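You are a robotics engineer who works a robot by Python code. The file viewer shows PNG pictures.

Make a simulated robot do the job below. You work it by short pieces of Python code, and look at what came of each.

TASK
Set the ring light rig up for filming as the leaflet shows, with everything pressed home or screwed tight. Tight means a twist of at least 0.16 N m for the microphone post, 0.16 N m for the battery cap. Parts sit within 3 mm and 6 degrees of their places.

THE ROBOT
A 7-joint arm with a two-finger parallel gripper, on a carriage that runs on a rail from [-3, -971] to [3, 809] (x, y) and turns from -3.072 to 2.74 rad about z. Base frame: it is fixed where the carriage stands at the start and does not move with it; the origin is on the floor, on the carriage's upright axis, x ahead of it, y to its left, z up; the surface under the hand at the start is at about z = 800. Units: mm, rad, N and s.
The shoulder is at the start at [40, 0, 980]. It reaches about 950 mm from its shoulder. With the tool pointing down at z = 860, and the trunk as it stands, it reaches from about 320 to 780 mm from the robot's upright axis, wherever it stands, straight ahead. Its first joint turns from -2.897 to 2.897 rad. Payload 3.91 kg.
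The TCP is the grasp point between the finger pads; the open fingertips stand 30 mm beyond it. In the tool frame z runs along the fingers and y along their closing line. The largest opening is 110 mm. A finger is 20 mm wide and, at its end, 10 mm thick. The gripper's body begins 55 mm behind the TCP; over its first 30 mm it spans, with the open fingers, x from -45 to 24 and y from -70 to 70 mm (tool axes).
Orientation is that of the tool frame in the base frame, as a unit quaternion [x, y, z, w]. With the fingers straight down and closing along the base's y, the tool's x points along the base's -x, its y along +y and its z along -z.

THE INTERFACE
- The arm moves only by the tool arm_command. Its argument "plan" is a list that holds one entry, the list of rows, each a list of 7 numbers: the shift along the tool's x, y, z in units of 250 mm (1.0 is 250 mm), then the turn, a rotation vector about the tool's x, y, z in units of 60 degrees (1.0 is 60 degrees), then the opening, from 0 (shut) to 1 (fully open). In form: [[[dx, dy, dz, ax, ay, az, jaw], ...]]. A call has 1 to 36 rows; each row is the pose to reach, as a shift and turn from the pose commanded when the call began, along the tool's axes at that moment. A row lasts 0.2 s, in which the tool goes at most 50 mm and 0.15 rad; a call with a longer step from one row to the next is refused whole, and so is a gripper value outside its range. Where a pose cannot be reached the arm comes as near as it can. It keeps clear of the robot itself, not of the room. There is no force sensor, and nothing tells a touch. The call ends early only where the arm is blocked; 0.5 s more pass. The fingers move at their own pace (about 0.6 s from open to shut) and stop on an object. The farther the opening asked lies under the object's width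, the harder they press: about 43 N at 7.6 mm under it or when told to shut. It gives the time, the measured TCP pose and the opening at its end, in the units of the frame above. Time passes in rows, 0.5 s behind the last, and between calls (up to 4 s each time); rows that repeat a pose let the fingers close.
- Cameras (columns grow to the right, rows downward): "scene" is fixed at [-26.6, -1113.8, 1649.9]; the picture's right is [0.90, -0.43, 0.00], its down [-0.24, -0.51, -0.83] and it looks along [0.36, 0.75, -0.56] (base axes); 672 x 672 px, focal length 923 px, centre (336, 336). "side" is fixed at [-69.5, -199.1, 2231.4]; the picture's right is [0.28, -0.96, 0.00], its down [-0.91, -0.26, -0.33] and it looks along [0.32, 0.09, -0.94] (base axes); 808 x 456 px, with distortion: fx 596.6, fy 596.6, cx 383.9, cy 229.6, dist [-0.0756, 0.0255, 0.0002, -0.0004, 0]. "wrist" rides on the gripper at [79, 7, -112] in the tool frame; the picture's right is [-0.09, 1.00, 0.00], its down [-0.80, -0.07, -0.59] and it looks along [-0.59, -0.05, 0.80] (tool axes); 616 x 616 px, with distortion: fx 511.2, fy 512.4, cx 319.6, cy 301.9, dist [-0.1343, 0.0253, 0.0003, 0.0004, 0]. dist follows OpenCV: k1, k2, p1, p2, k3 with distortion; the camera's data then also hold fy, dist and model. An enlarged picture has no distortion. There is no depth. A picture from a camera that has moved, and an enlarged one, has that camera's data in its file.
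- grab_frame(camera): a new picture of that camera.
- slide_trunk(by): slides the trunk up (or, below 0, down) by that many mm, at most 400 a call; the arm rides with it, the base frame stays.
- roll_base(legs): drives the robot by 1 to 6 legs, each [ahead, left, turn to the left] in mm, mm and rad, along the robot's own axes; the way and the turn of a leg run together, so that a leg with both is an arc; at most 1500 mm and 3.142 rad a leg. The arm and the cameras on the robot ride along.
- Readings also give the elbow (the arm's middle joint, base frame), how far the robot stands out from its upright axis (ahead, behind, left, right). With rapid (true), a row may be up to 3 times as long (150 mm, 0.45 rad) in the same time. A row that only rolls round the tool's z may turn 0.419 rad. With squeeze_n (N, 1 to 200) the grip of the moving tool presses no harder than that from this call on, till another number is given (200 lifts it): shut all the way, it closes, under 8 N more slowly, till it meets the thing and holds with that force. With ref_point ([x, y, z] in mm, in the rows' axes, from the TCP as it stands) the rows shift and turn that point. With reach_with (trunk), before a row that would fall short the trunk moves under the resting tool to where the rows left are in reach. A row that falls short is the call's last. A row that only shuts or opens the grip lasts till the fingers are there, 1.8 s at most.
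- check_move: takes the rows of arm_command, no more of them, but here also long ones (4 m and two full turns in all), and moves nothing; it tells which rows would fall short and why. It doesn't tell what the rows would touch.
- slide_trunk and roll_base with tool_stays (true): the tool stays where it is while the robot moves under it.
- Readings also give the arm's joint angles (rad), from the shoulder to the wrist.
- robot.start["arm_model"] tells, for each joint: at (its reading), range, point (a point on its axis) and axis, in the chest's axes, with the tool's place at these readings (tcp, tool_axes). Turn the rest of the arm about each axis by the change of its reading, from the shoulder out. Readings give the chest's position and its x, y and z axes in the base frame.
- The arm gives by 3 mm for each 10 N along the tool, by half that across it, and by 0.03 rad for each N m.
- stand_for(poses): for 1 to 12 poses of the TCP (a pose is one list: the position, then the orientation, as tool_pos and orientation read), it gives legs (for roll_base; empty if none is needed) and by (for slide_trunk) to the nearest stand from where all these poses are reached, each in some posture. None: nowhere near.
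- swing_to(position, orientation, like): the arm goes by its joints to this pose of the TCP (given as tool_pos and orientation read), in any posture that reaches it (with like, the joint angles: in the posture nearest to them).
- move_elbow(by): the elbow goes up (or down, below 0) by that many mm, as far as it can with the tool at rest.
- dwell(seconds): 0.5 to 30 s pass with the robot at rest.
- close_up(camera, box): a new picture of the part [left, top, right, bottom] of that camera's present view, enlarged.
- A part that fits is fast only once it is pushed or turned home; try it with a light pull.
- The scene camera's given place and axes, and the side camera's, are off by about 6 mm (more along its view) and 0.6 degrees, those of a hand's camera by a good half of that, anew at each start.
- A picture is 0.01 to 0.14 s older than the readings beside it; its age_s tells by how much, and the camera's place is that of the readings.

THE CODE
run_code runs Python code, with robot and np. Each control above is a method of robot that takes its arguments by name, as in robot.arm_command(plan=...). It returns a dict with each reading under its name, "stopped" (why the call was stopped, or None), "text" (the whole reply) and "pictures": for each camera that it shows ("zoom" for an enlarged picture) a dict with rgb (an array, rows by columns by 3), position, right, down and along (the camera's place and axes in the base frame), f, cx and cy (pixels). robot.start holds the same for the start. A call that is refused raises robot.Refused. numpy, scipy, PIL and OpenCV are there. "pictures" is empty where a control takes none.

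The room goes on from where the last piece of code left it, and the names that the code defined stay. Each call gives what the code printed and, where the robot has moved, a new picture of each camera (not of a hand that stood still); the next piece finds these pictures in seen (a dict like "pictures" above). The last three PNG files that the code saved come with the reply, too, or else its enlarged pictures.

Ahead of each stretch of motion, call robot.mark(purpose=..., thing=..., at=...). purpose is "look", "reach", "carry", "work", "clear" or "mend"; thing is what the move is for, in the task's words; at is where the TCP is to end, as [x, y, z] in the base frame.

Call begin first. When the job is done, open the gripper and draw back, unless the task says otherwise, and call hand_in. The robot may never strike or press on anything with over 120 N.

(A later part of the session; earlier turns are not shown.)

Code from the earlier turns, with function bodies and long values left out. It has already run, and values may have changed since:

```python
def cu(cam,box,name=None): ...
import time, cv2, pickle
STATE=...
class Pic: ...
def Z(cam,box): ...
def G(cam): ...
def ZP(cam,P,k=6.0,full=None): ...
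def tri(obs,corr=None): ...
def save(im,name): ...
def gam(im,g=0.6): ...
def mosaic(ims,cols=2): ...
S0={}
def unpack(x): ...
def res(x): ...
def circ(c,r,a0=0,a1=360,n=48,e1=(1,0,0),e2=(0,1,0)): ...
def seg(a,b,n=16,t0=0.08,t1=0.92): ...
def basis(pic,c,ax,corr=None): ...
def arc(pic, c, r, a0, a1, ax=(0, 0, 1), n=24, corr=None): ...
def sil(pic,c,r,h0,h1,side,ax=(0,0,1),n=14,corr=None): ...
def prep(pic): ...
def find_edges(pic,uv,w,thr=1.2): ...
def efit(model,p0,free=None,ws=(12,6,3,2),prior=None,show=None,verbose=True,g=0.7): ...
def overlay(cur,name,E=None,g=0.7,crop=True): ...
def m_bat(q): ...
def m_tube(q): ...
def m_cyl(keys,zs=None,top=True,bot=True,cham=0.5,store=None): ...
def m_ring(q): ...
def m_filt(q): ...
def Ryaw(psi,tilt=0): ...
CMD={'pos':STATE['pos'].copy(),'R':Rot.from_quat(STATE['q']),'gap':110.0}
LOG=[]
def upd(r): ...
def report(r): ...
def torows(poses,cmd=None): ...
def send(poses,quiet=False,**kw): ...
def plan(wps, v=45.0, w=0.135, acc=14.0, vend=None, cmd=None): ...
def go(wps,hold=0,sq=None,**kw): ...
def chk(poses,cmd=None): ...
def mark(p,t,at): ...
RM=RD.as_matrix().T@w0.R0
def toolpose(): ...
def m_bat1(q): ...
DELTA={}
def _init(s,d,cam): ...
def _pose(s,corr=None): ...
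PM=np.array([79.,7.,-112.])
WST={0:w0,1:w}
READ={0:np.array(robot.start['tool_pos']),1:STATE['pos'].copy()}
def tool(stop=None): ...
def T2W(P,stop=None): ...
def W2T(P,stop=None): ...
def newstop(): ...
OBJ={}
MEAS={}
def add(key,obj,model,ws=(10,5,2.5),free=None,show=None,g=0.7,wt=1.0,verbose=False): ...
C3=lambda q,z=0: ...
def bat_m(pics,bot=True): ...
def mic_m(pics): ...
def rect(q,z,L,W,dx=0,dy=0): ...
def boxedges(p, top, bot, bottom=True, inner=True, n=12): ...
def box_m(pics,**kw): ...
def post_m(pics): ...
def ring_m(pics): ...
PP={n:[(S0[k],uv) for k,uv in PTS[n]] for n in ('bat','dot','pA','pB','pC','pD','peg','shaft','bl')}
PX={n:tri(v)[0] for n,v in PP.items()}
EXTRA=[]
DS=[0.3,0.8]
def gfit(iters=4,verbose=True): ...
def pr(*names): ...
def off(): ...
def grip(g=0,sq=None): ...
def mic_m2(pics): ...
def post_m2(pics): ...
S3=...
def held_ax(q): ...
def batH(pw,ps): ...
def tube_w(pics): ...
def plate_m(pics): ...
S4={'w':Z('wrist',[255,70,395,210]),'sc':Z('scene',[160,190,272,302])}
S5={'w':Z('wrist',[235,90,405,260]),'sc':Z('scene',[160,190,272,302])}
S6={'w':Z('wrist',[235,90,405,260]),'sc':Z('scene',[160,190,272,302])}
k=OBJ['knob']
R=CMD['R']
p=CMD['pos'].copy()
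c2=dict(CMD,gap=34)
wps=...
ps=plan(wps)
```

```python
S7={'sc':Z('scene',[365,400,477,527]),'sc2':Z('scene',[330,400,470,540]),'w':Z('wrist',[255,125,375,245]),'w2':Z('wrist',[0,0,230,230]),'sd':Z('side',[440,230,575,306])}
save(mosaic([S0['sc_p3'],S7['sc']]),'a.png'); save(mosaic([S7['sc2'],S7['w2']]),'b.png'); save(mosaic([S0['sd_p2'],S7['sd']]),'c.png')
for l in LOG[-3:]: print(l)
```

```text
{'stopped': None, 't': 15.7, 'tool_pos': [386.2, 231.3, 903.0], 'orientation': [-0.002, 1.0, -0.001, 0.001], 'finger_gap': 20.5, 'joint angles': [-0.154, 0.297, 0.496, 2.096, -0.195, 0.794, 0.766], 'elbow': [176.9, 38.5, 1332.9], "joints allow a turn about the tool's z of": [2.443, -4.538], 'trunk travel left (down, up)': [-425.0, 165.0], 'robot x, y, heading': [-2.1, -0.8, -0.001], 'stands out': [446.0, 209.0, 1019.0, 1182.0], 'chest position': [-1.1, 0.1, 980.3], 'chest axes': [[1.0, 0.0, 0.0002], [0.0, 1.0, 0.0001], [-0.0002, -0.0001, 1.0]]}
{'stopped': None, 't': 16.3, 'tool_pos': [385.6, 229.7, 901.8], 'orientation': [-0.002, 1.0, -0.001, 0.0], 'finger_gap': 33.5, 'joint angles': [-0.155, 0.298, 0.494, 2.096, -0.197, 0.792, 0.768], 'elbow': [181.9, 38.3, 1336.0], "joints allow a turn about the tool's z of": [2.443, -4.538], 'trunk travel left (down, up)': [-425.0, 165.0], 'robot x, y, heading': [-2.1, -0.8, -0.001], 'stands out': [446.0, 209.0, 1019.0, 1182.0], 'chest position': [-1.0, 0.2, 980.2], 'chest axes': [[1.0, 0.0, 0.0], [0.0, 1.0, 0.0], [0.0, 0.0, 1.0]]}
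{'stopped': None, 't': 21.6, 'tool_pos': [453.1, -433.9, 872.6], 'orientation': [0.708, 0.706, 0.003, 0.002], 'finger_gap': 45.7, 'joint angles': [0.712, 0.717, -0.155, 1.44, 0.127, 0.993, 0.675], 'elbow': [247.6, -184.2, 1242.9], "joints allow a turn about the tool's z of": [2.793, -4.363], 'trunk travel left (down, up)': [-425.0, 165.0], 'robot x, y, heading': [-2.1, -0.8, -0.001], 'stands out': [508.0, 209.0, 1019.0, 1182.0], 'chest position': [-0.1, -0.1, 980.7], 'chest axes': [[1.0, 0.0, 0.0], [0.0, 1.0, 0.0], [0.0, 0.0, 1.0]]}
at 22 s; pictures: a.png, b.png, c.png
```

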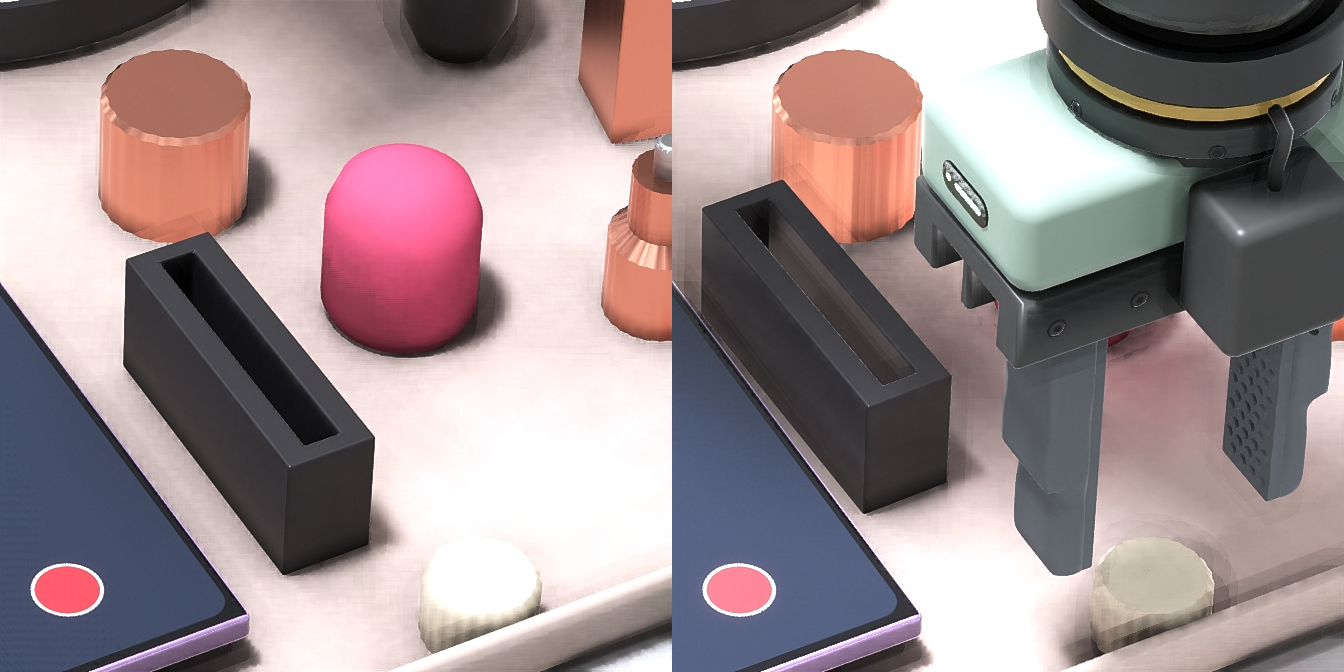

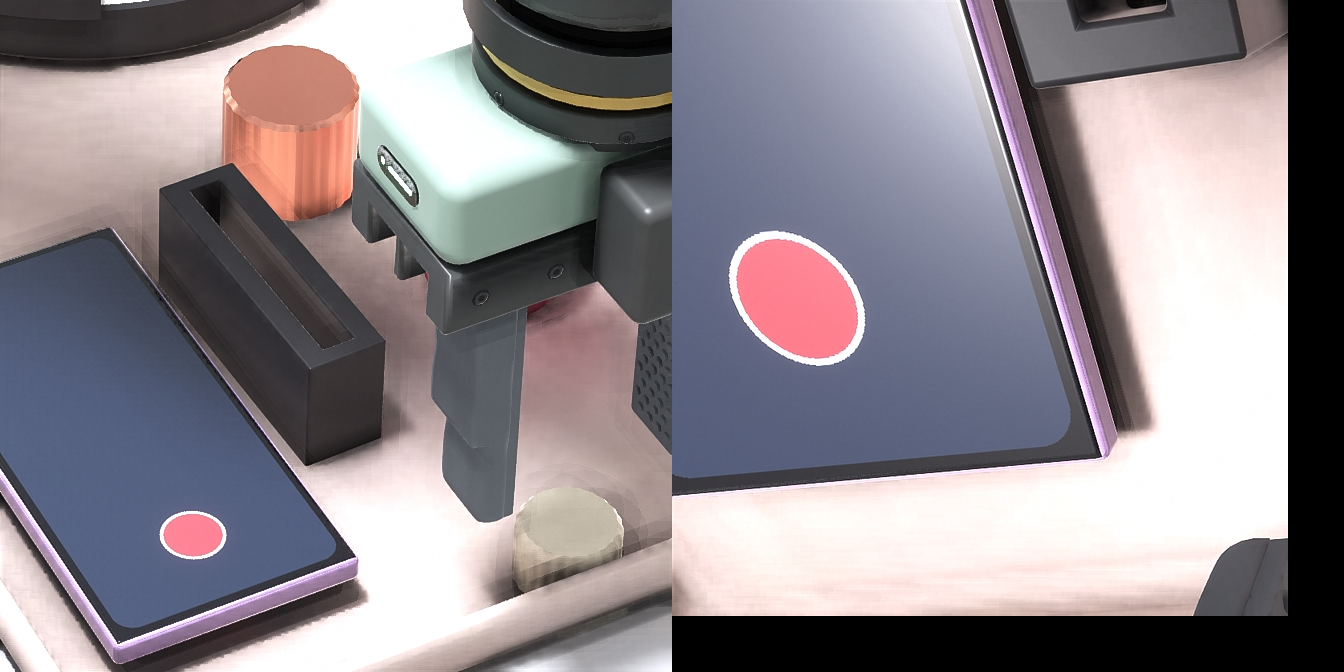

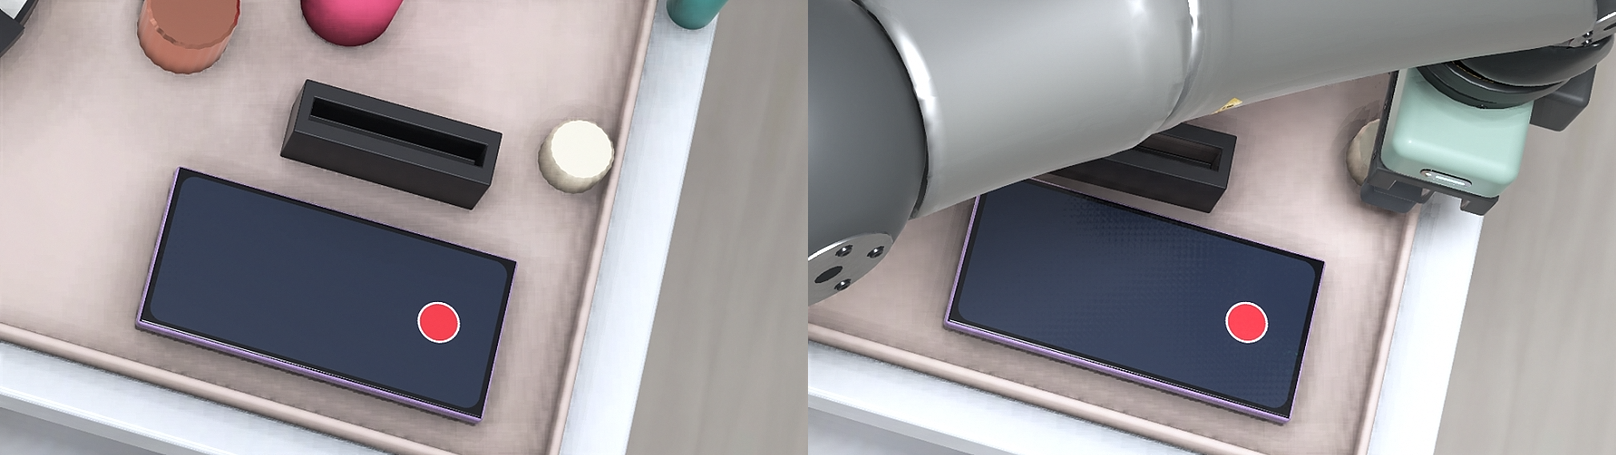

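```python
for l in LOG: print(l['t'],l['chest position'],l['tool_pos'])
for s_ in WST: print(s_, WST[s_].p0-WST[s_].R0@RM.T@PM, READ[s_], DELTA.get(s_))
P=S7['sc2'].onz(np.array([[159,188.],[235,163],[385,342],[307,369]]),839.4); print(P,P.mean(0))
OBJ['hold2']=dict(OBJ['hold'],x=P.mean(0)[0],y=P.mean(0)[1])
add('hold2','hold2',box_m([S7['sc2'],S7['sc']],inner=False),free=['x','y','yaw'],ws=(6,3,2.5),verbose=True); c1=efit.cur
EXTRA.append(({('o','hold'),('o','hold2')},lambda:np.array([OBJ['hold'][k]-OBJ['hold2'][k] for k in('L','W','zt','z0')])/0.05))
def knob_m(pics): return lambda q:[c for p in pics for c in [(p,arc(p,C3(q,q['z0']),q['r'],-75,75)),(p,arc(p,C3(q,q['zt']),q['rt'],0,360,n=48))]]
OBJ['knob']['rt']=12.6
add('knob7','knob',knob_m([S7['w']]),free=['x','y','rt','zt'],ws=(12,6,3,2.5),verbose=True); c1+=efit.cur
add('knob0','knob',knob_m([S7['sc'],S0['sd_p2'],S0['w1']]),ws=(6,3,2.5),verbose=True); c1+=efit.cur
overlay(c1,'a.png')
S7['wm']=Z('wrist',[500,10,616,126]); save(mosaic([S7['wm'],S7['w']]),'b.png')
```

```text
2.9 [0.6, -0.7, 980.3] [537.0, -469.3, 922.7]
4.7 [0.6, -0.7, 980.3] [535.7, -470.7, 883.3]
10.1 [0.5, -0.7, 980.3] [385.0, 226.7, 967.4]
10.9 [0.7, -0.7, 980.3] [386.2, 229.8, 954.9]
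13.3 [-1.3, -0.2, 980.5] [388.0, 231.6, 903.9]
14.4 [-0.9, 0.2, 980.0] [388.0, 231.3, 904.0]
15.1 [-0.9, 0.1, 980.2] [386.9, 230.6, 906.7]
15.7 [-1.1, 0.1, 980.3] [386.2, 231.3, 903.0]
16.3 [-1.0, 0.2, 980.2] [385.6, 229.7, 901.8]
21.6 [-0.1, -0.1, 980.7] [453.1, -433.9, 872.6]
0 [ 442.27 -214.41 1063.3 ] [ 442.7 -213.3 1063.8] [ 0.08  0.15  0.29  0.68 -1.3   1.05]
1 [ 535.51 -469.11  922.56] [ 537.  -469.3  922.7] [ 0.06  0.1  -0.21  0.52 -0.1  -0.2 ]
2 [ 536.97 -469.97  882.82] [ 535.7 -470.7  883.3] [-0.11 -0.11  0.02 -0.73  1.46 -0.17]
3 [386.01 225.92 967.3 ] [385.  226.7 967.4] [-0.03 -0.14 -0.09 -0.71  0.04 -1.03]
4 [385.68 228.62 955.26] [386.2 229.8 954.9] None
5 [384.84 230.25 902.83] [388.  231.6 903.9] None
6 [385.48 228.68 905.93] [386.9 230.6 906.7] None
7 [ 453.05 -434.6   871.33] [ 453.1 -433.9  872.6] None
[[ 407.34 -289.14  839.4 ]
 [ 431.25 -289.16  839.4 ]
 [ 432.76 -371.35  839.4 ]
 [ 409.17 -371.23  839.4 ]] [ 420.13 -330.22  839.4 ]
x=420.36(±0.04) y=-329.68(±0.05) yaw=91.51(±0.07) | n 146 med 0.25
x=452.90(±0.03) y=-434.63(±0.05) rt=12.72(±0.04) zt=822.12(±0.15) | n 50 med 0.8
x=452.24(±0.05) y=-434.90(±0.04) r=14.06(±0.15) zt=821.34(±0.07) z0=803.50(±0.32) rt=12.58(±0.03) | n 205 med 0.25
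at 22 s; pictures: a.png, b.png
```

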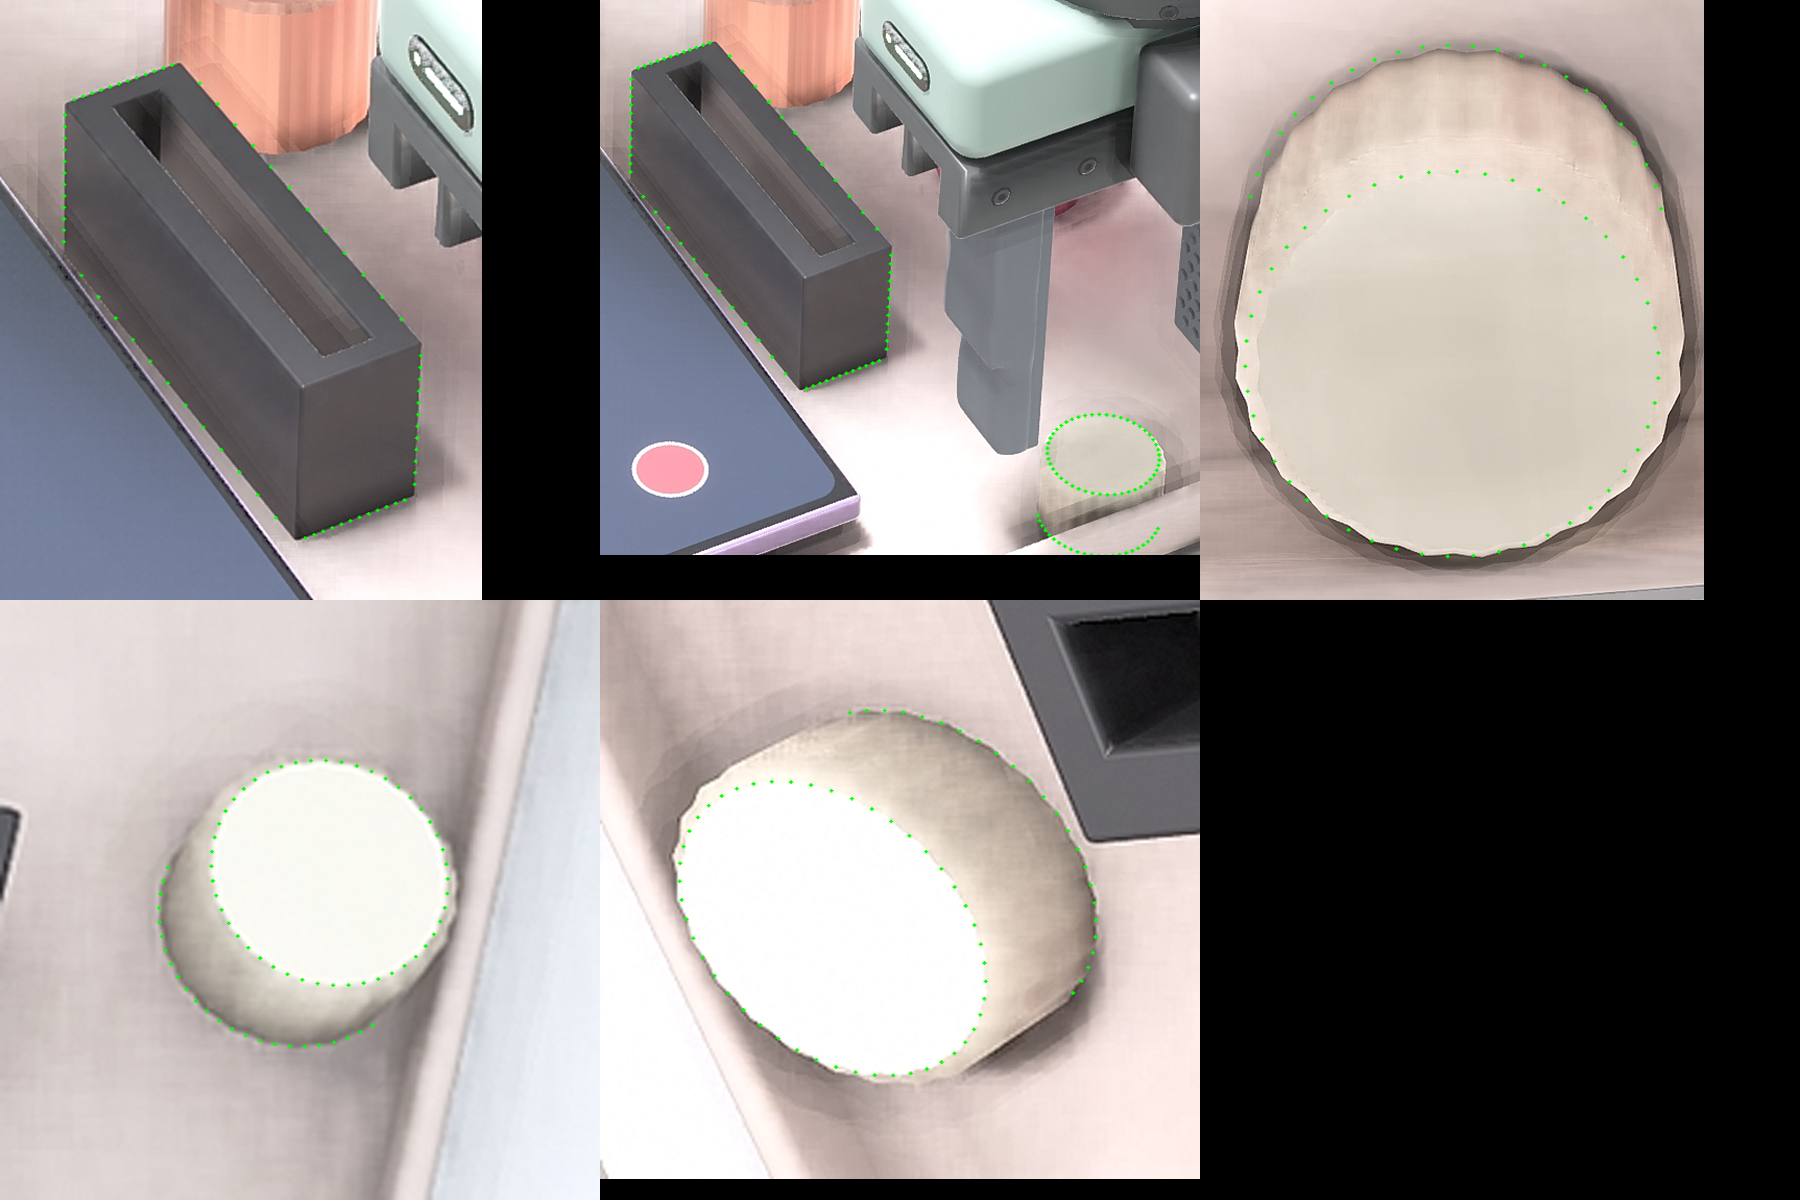

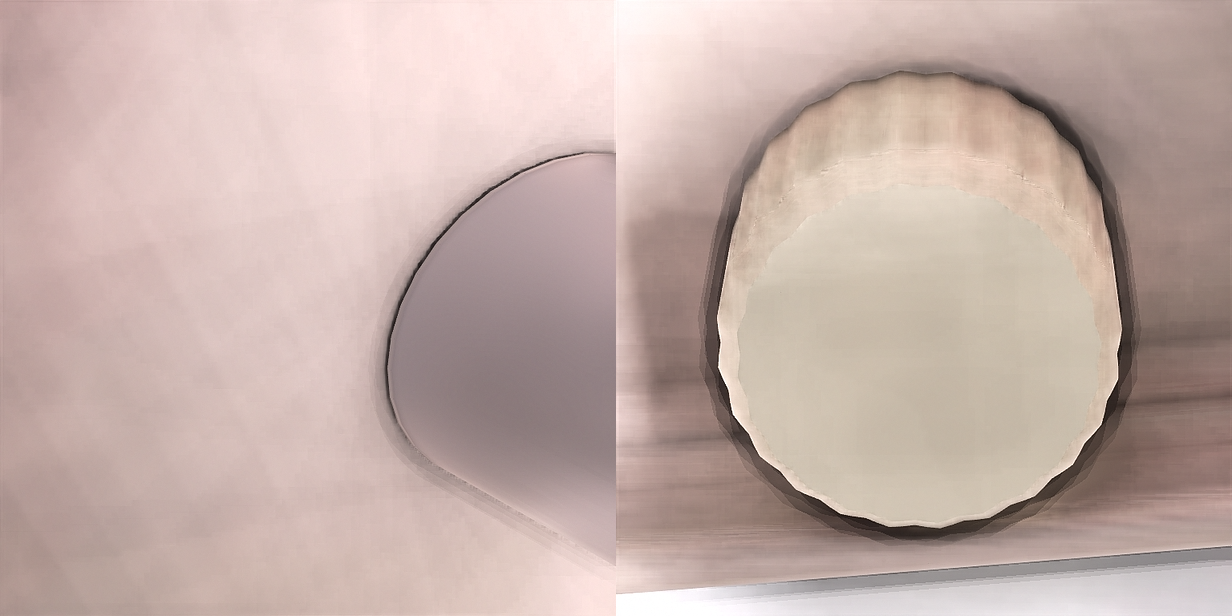

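```python
MEAS.pop('knob7')
tgt=np.array([CMD['pos'][0],CMD['pos'][1],837.2])
ps=plan([(tgt,None,40)],v=18); ps+=[(tgt,CMD['R'],0)]
send(ps)
assert 24<STATE['gap']<29
newstop(); S8={'w':Z('wrist',[250,150,390,290])}
sx,sy=PX['shaft'][:2]; p=CMD['pos']
wps=[((p[0],p[1],960),None,None,60),((480,-150,1078),Ryaw(-78),None,120),((520,150,1078),Ryaw(-65),None,70),((sx,sy,990),Ryaw(-60),None,45),((sx,sy,903),)]
ps=plan(wps); chk(ps); print(len(ps),min(q[0][2] for q in ps if -40<q[0][1]<90)-33)
mark('carry','dimmer knob',(sx,sy,853))
send(ps); newstop()
```

```text
t 23.1 pos [ 451.9 -433.6  837.1] err [-0.26  1.23 -0.1 ] rot mrad [-2.83 -0.   -5.66] gap 26.3 j [0.709, 0.764, -0.155, 1.461, 0.131, 0.923, 0.672] stopped None
stop 8 tool(cam) [ 452.72 -434.63  836.98] -cmd [ 0.56  0.2  -0.22] read-cam [-0.82  1.03  0.12] rot-cmd mrad [-2.5  -1.65 -2.02]
every row is in reach
25 1045.0
t 28.4 pos [537.4 255.3 902.1] err [ 1.21  0.42 -0.9 ] rot mrad [ 2.46 -3.73 -1.76] gap 26.3 j [-0.305, 0.585, 0.236, 1.593, -0.159, 0.977, 1.641] stopped None
stop 9 tool(cam) [536.25 253.62 903.03] -cmd [ 0.06 -1.27  0.03] read-cam [ 1.15  1.68 -0.93] rot-cmd mrad [ 0.95 -2.99  0.06]
at 28 s; pictures: scene, wrist, side, 110_zoom.png
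```

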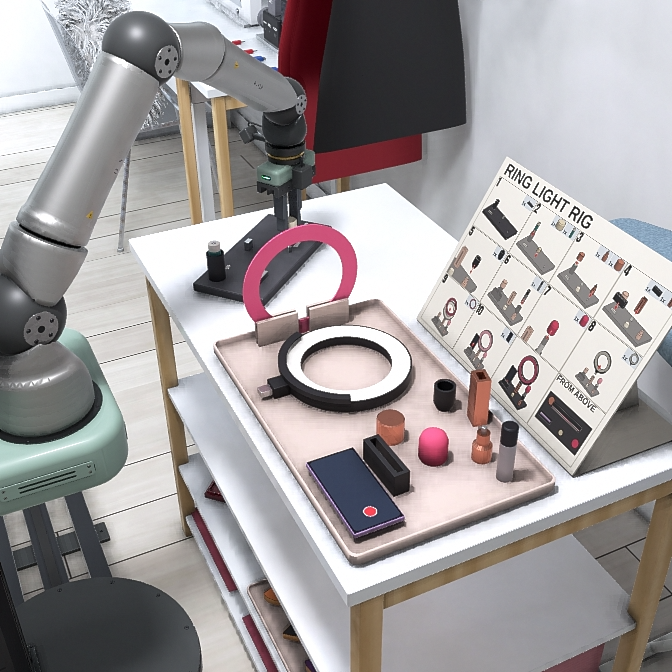

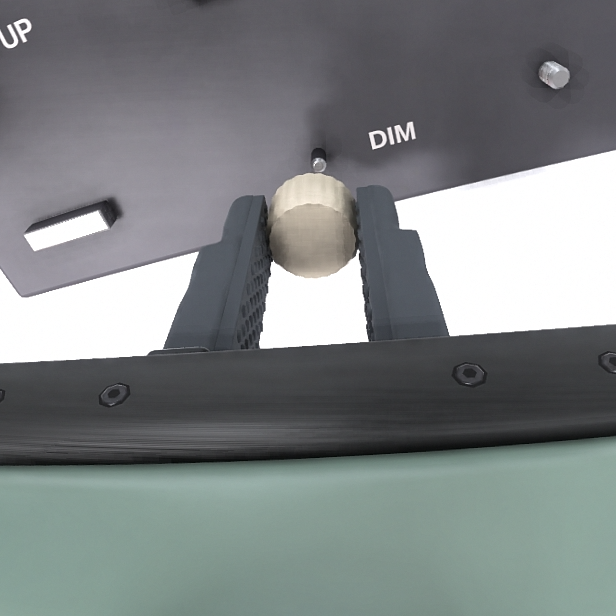

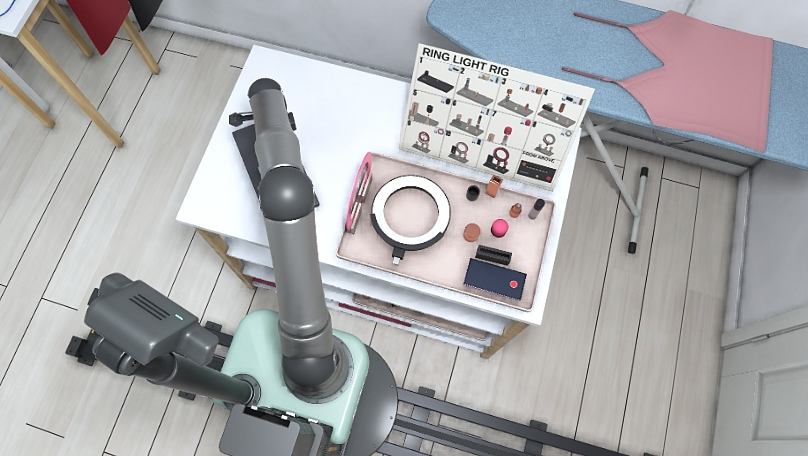

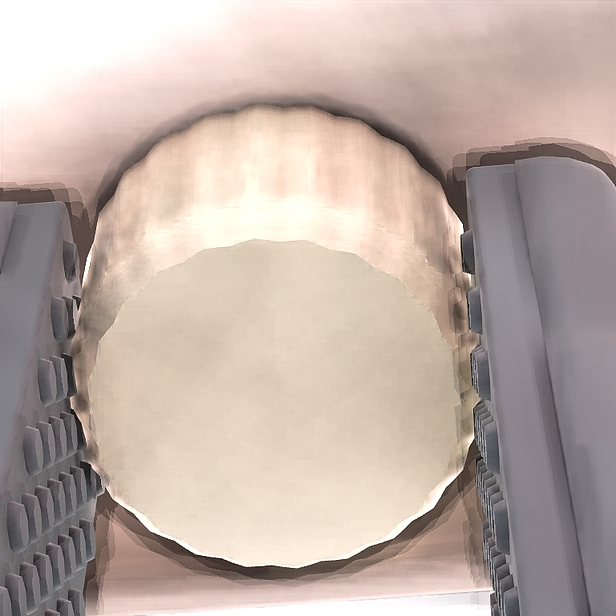

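```python
S9={'w':Z('wrist',[240,135,390,285]),'wd':Z('wrist',[300,85,430,215]),'ws':Z('wrist',[502,23,605,126]),'wr':Z('wrist',[10,165,130,285]),'sc':Z('scene',[235,170,347,282]),'wu':Z('wrist',[0,0,103,103])}
save(mosaic([S9['w'],S9['wd']]),'a.png'); save(mosaic([S9['ws'],S9['wr']]),'b.png'); save(mosaic([S9['sc'],S9['wu']]),'c.png')
```

```text
at 28 s; pictures: a.png, b.png, c.png
```

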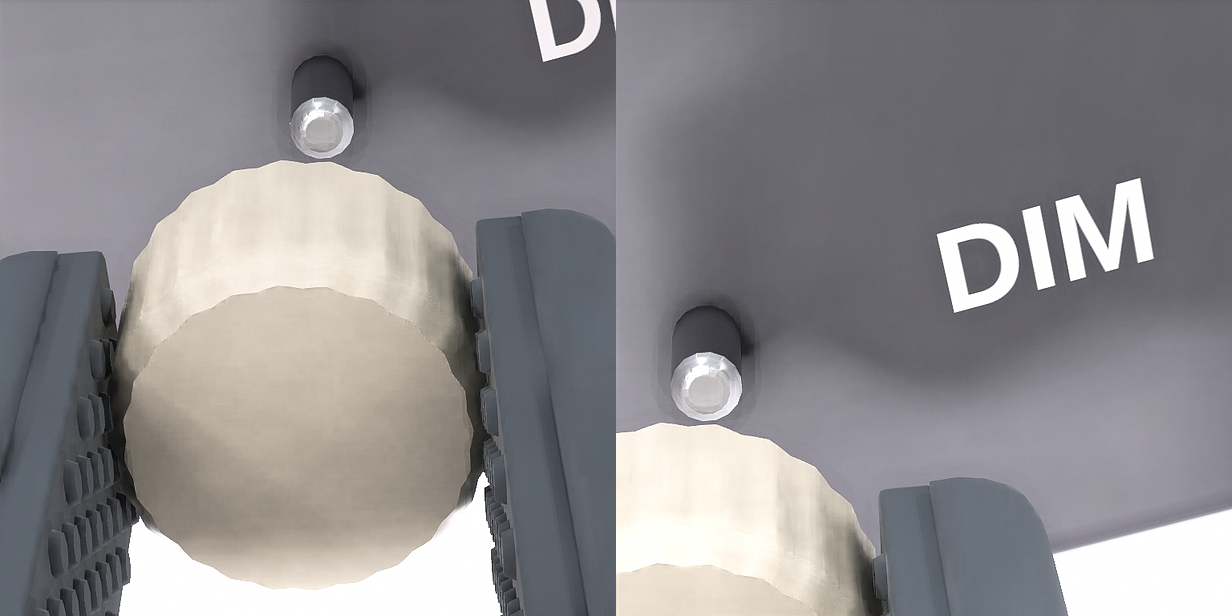

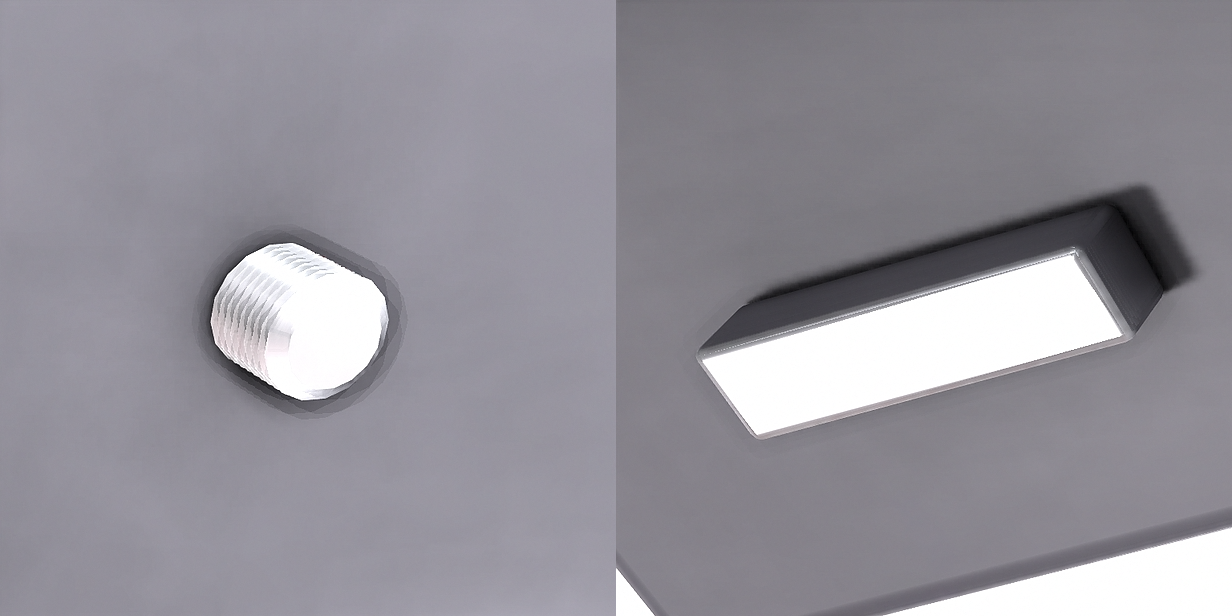

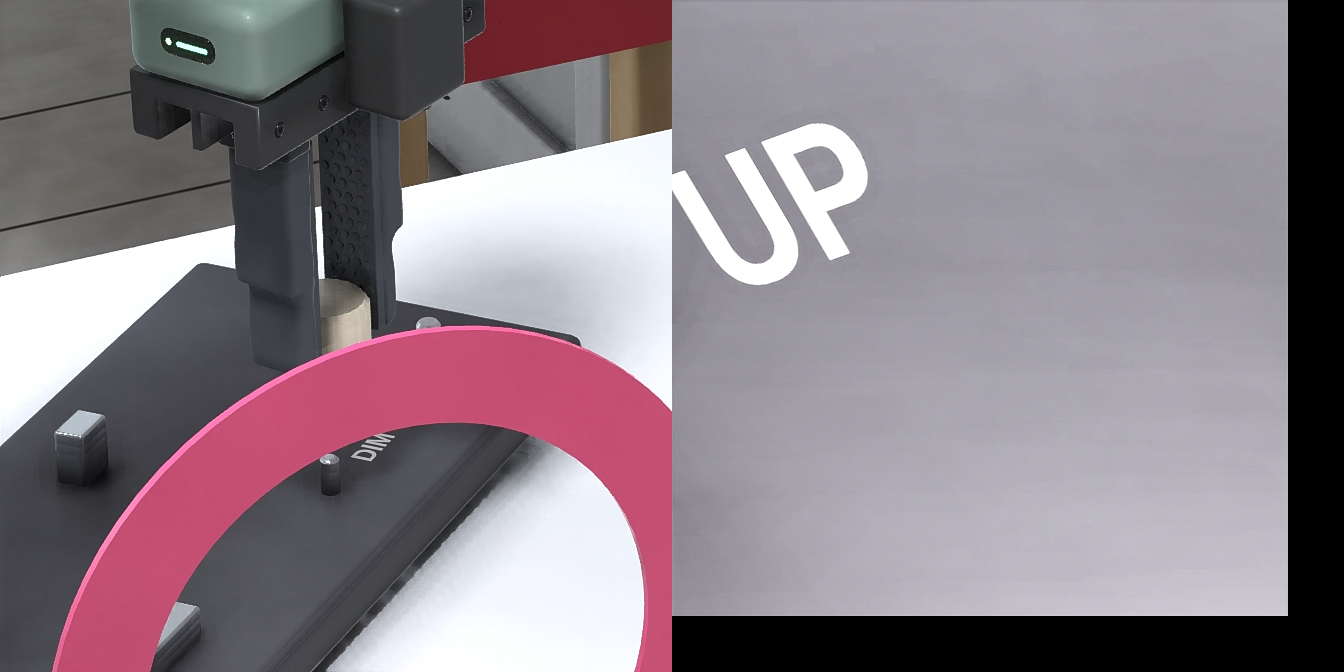

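```python
def pin_m(pics,top=True):
    return lambda q:[c for p in pics for c in [(p,sil(p,C3(q),q['r'],q['z0']+1,q['zt']-2,s,n=8)) for s in (-1,1)]+[(p,arc(p,C3(q,q['z0']),q['r'],-75,75,n=12))]+([(p,arc(p,C3(q,q['zt']-1.0),q['r'],105,255,n=12))] if top else [])]
OBJ['shaft']=dict(x=PX['shaft'][0],y=PX['shaft'][1],r=3.0,z0=819.8,zt=831)
add('shaft0','shaft',pin_m([S9['sc'],S0['sd_base2'],S0['sc_base1']]),ws=(5,3,2),verbose=True,wt=0.6); c1=efit.cur
add('shaft9','shaft',pin_m([S9['wd']]),free=['x','y','zt','r'],ws=(14,7,3,2),verbose=True); c1+=efit.cur
P=tri([(S0['sd_base2'],(390,110)),(S9['ws'],(331,333))]); print(P)
OBJ['stud']=dict(x=P[0][0],y=P[0][1],r=4.0,z0=819.8,zt=P[0][2])
add('stud0','stud',pin_m([S0['sd_base2'],S9['ws']]),ws=(8,4,2),verbose=True); c1+=efit.cur
OBJ['rail']=dict(x=450.6,y=184,yaw=40.45,L=39.5,W=9.6,zt=830,z0=819.8)
def railtop(pics): return lambda q:[(p,seg(a,b,12)) for p in pics for r_ in [rect(q,q['zt'],q['L']-1.6,q['W']-1.6)] for a,b in zip(r_,r_[1:]+r_[:1])]
print(S9['wr'].onz(np.array([[86,359.],[457,255],[505,335],[141,434]]),830))
overlay(c1,'a.png')
overlay(railtop([S9['wr'],S0['sd_base1']])(OBJ['rail']),'b.png')
```

```text
x=536.24(±0.12) y=254.86(±0.24) r=2.87(±0.06) z0=820.01(±0.18) zt=832.15(±0.20) | n 123 med 0.24
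x=537.05(±0.03) y=255.53(±0.05) zt=831.81(±0.21) r=2.97(±0.03) | n 44 med 0.2
(array([602.51, 323.3 , 826.19]), array([0.35, 0.35]))
x=600.83(±0.19) y=322.95(±0.02) r=3.97(±0.02) z0=823.68(±0.40) zt=830.37(±0.40) | n 76 med 0.27
[[433.35 175.14 830.  ]
 [462.35 200.09 830.  ]
 [467.73 193.79 830.  ]
 [438.74 168.89 830.  ]]
at 28 s; pictures: a.png, b.png
```

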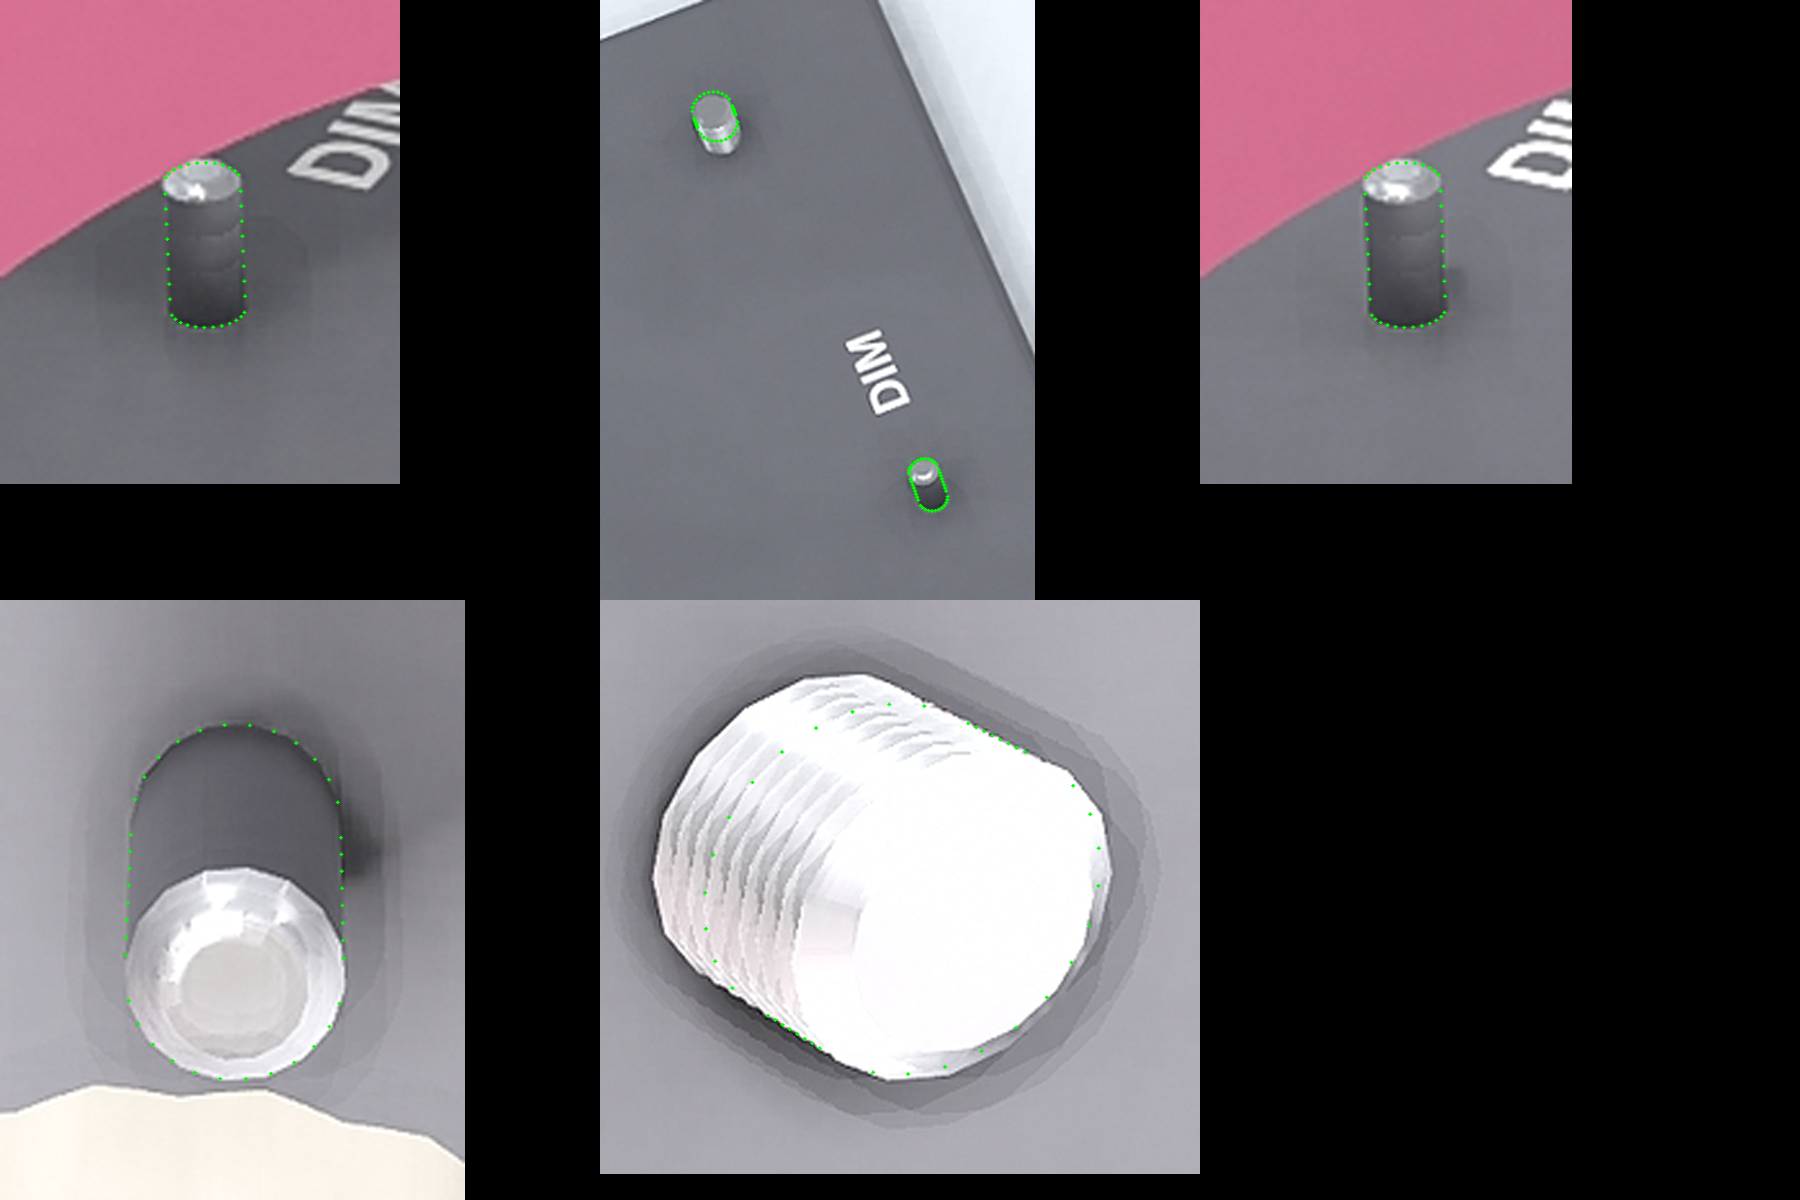

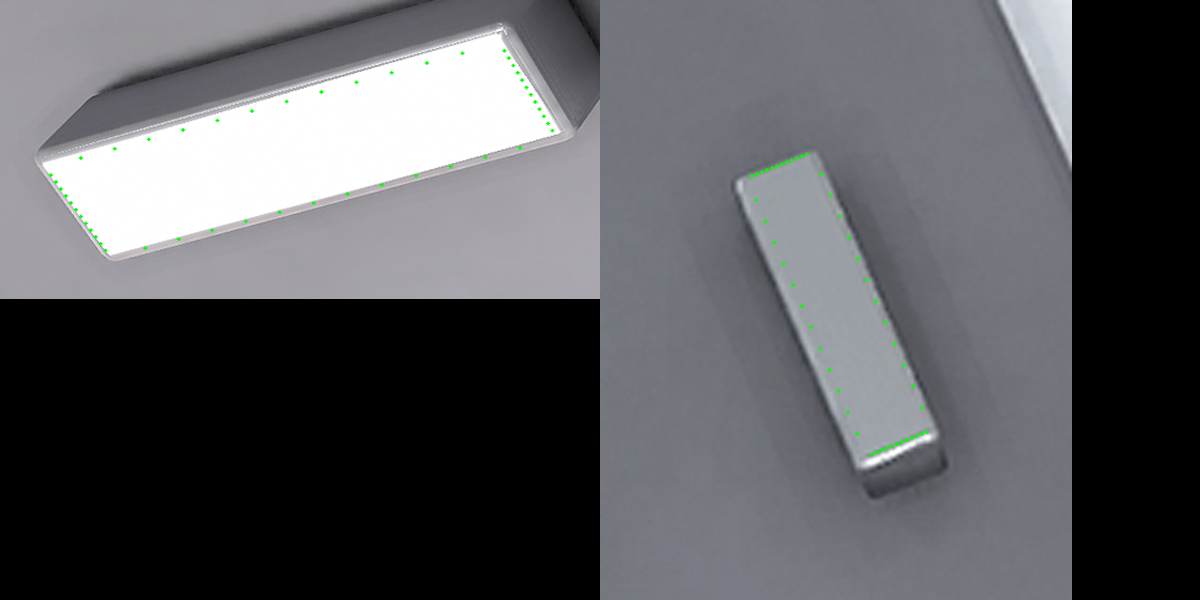

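```python
OBJ['stud']=dict(x=600.2,y=322.4,r=4.0,z0=819.8,zt=830)
add('stud0','stud',pin_m([S0['sd_base2']]),free=['x','y','zt'],ws=(6,3,2),verbose=True); c1=efit.cur
add('stud9','stud',pin_m([S9['ws']]),free=['x','y','zt'],ws=(25,12,6,3),verbose=True); c1+=efit.cur
def railtop(pics,e=1.6): return lambda q:[(p,seg(a,b,12)) for p in pics for r_ in [rect(q,q['zt'],q['L']-e,q['W']-e)] for a,b in zip(r_,r_[1:]+r_[:1])]
OBJ['rail'].update(L=39.8,W=9.9)
add('rail9','rail',railtop([S9['wr']]),free=['x','y','yaw','L','W'],ws=(8,4,2),verbose=True); c1+=efit.cur
add('rail0','rail',railtop([S0['sd_base1']],0.8),free=['x','y','yaw'],ws=(4,2),verbose=True); c1+=efit.cur
def ortho(pic,c,half,res=0.1,z=None):
    xs=np.arange(-half,half,res); X,Y=np.meshgrid(xs,xs); P=np.stack([c[0]+X,c[1]+Y,np.full_like(X,c[2])],-1); uv=pic.proj(P).astype(np.float32)
    g=cv2.cvtColor(pic.rgb,cv2.COLOR_RGB2GRAY).astype(np.float32); m=((uv[...,0]>1)&(uv[...,1]>1)&(uv[...,0]<g.shape[1]-2)&(uv[...,1]<g.shape[0]-2))
    return cv2.remap(g,uv[...,0],uv[...,1],cv2.INTER_LINEAR,borderMode=cv2.BORDER_REPLICATE),m
def track(name,pic,half=7,search=4,addit=True,res=0.1):
    ref,uv=PP[name][0]; c=ref.onz(np.array(uv,float),PX[name][2]); A,_=ortho(ref,c,half,res); B,_=ortho(pic,c,half+search,res)
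    f=lambda I:cv2.GaussianBlur(I,(0,0),2.5)-cv2.GaussianBlur(I,(0,0),15)
    S=cv2.matchTemplate(f(B),f(A),cv2.TM_CCOEFF_NORMED); j,i=np.unravel_index(S.argmax(),S.shape)
    d=np.array([i*res-search,j*res-search,0]); new=pic.proj(c+d); print('track',name,'score',round(float(S.max()),2),'seen at',c+d,'vs',PX[name])
    if addit and S.max()>0.7: PP[name].append((pic,tuple(new)))
    return c+d
PP['DIM']=[(S9['wd'],(430.,246.))]; PX['DIM']=S9['wd'].onz(np.array([430.,246]),819.9)
track('DIM',S0['sd_base2'],half=10); track('DIM',S0['sc_base2'],half=9)
PP['UP']=[(S3['w'],(515.,408.))]; PX['UP']=S3['w'].onz(np.array([515.,408]),819.9)
track('UP',S4['w']); track('UP',S9['wu']); track('UP',S0['sc_base1'],half=6)
EXTRA.append(({('o',k) for k in('tube','peg','shaft','stud','rail')}|{('x','DIM'),('x','UP')},lambda:np.r_[[OBJ[k]['z0']-OBJ['tube']['z0'] for k in('peg','shaft','stud','rail')],PX['DIM'][2]-OBJ['tube']['z0'],PX['UP'][2]-OBJ['tube']['z0']]/0.15))
PP.pop('bl'); PP.pop('shaft'); PP.pop('peg')
gfit(); pr('tube','peg','shaft','stud','rail','plate')
def knobH(pics):
    return lambda q:[c for p in pics for c in [(p,arc(p,C3(q,q['z']),q['r'],-60,60,n=40)),(p,arc(p,C3(q,q['z']+17.6),q['rt'],-60,60,n=40)),(p,arc(p,C3(q,q['z']+17.6),q['rt'],135,225,n=30))]]
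c=T2W([0,0,33.2]); q=efit(knobH([S9['w']]),dict(x=c[0],y=c[1],z=c[2],r=13.9,rt=12.5),free=['x','y','r','rt'],ws=(14,8,6)); c1+=efit.cur
HK=W2T([q['x'],q['y'],q['z']]); print(HK,c); overlay(c1,'a.png')
```

```text
x=600.47(±0.19) y=322.84(±0.17) zt=829.37(±0.52) | n 43 med 0.21
x=600.94(±0.03) y=322.96(±0.02) zt=830.62(±0.12) | n 42 med 0.45
x=450.52(±0.03) y=184.42(±0.03) yaw=40.87(±0.15) L=40.01(±0.07) W=9.99(±0.06) | n 53 med 0.24
x=450.04(±0.15) y=183.72(±0.15) yaw=40.45(±0.74) | n 51 med 0.46
track DIM score 0.99 seen at [559.3  274.72 819.9 ] vs [559.9  275.02 819.9 ]
track DIM score 0.94 seen at [559.2  275.02 819.9 ] vs [559.9  275.02 819.9 ]
track UP score 0.99 seen at [414.07 254.98 819.9 ] vs [414.07 254.08 819.9 ]
track UP score 0.98 seen at [414.07 254.08 819.9 ] vs [414.07 254.08 819.9 ]
track UP score 0.92 seen at [413.97 254.28 819.9 ] vs [414.07 254.08 819.9 ]
scene [ 2.92  2.13 -7.11 -7.5  -1.55 10.9 ] [1.16 1.09 1.17 0.73 0.77 0.74]
side [-1.53  3.75  4.9   2.66 -4.61 -3.17] [2.17 2.01 1.06 1.32 1.35 0.67]
wrist [ 2.96  4.76  1.65 -1.33 -4.63 -0.71] [0.35 0.36 0.44 1.09 1.03 0.93]
PM [  78.99    7.07 -112.01] step 0.895
{0: array([ 0.08,  0.35,  0.52,  0.8 , -1.23,  0.89]), 1: array([ 0.11,  0.11, -0.28,  0.53,  0.03, -0.34]), 2: array([-0.13, -0.14,  0.04, -0.71,  1.63, -0.42]), 3: array([ 0.04,  0.03,  0.01, -0.08, -0.2 , -0.53]), 4: array([ 0.03, -0.37,  0.01, -0.94, -0.06, -0.3 ]), 9: array([-0.13,  0.03, -0.28, -0.18,  0.11, -0.07])}
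{'batsc_p1': 0.37, 'batsd_p1': 0.34, 'batwb': 0.19, 'mic0': 0.29, 'post0': 0.34, 'mic1': 0.23, 'post1': 0.27, 'hold0': 0.22, 'col0': 0.3, 'cap0': 0.24, 'cup0': 0.53, 'tube0': 0.28, 'ring0': 0.17, 'mic2': 0.21, 'post2': 0.24, 'bat2': 0.23, 'bat2s': 0.4, 'tube3': 0.22, 'batH3w': 0.19, 'batH3s': 0.25, 'peg0': 0.21, 'plate0': 0.13, 'tube4': 0.15, 'hold2': 0.12, 'knob0': 0.16, 'shaft0': 0.31, 'shaft9': 0.2, 'stud0': 0.39, 'stud9': 0.18, 'rail9': 0.23, 'rail0': 0.49, 'pt bat': 0.46, 'pt dot': 0.07, 'pt pA': 0.56, 'pt pB': 0.86, 'pt pC': 0.3, 'pt pD': 0.45, 'pt DIM': 0.12, 'pt UP': 0.35}
tube x=385.81 y=229.33 r=15.39 ri=11.15 zt=869.70 z0=819.96 rb=10.91
peg x=472.86 y=299.46 yaw=40.55 L=15.75 W=9.64 zt=837.32 z0=820.03
shaft x=536.79 y=255.55 r=2.95 z0=819.87 zt=831.84
stud x=600.51 y=322.87 r=3.96 z0=819.99 zt=830.75
rail x=450.25 y=184.30 yaw=40.73 L=40.06 W=10.09 zt=829.65 z0=819.96
plate x=494.41 y=271.67 yaw=40.42 L=292.12 W=139.14 zt=818.09 z0=803.00
x=536.12(±0.02) y=253.66(±0.02) r=14.10(±0.03) rt=12.44(±0.02) | n 109 med 1.0
[ 0.07 -0.   33.2 ] [536.16 253.6  869.56]
at 28 s; pictures: a.png
```

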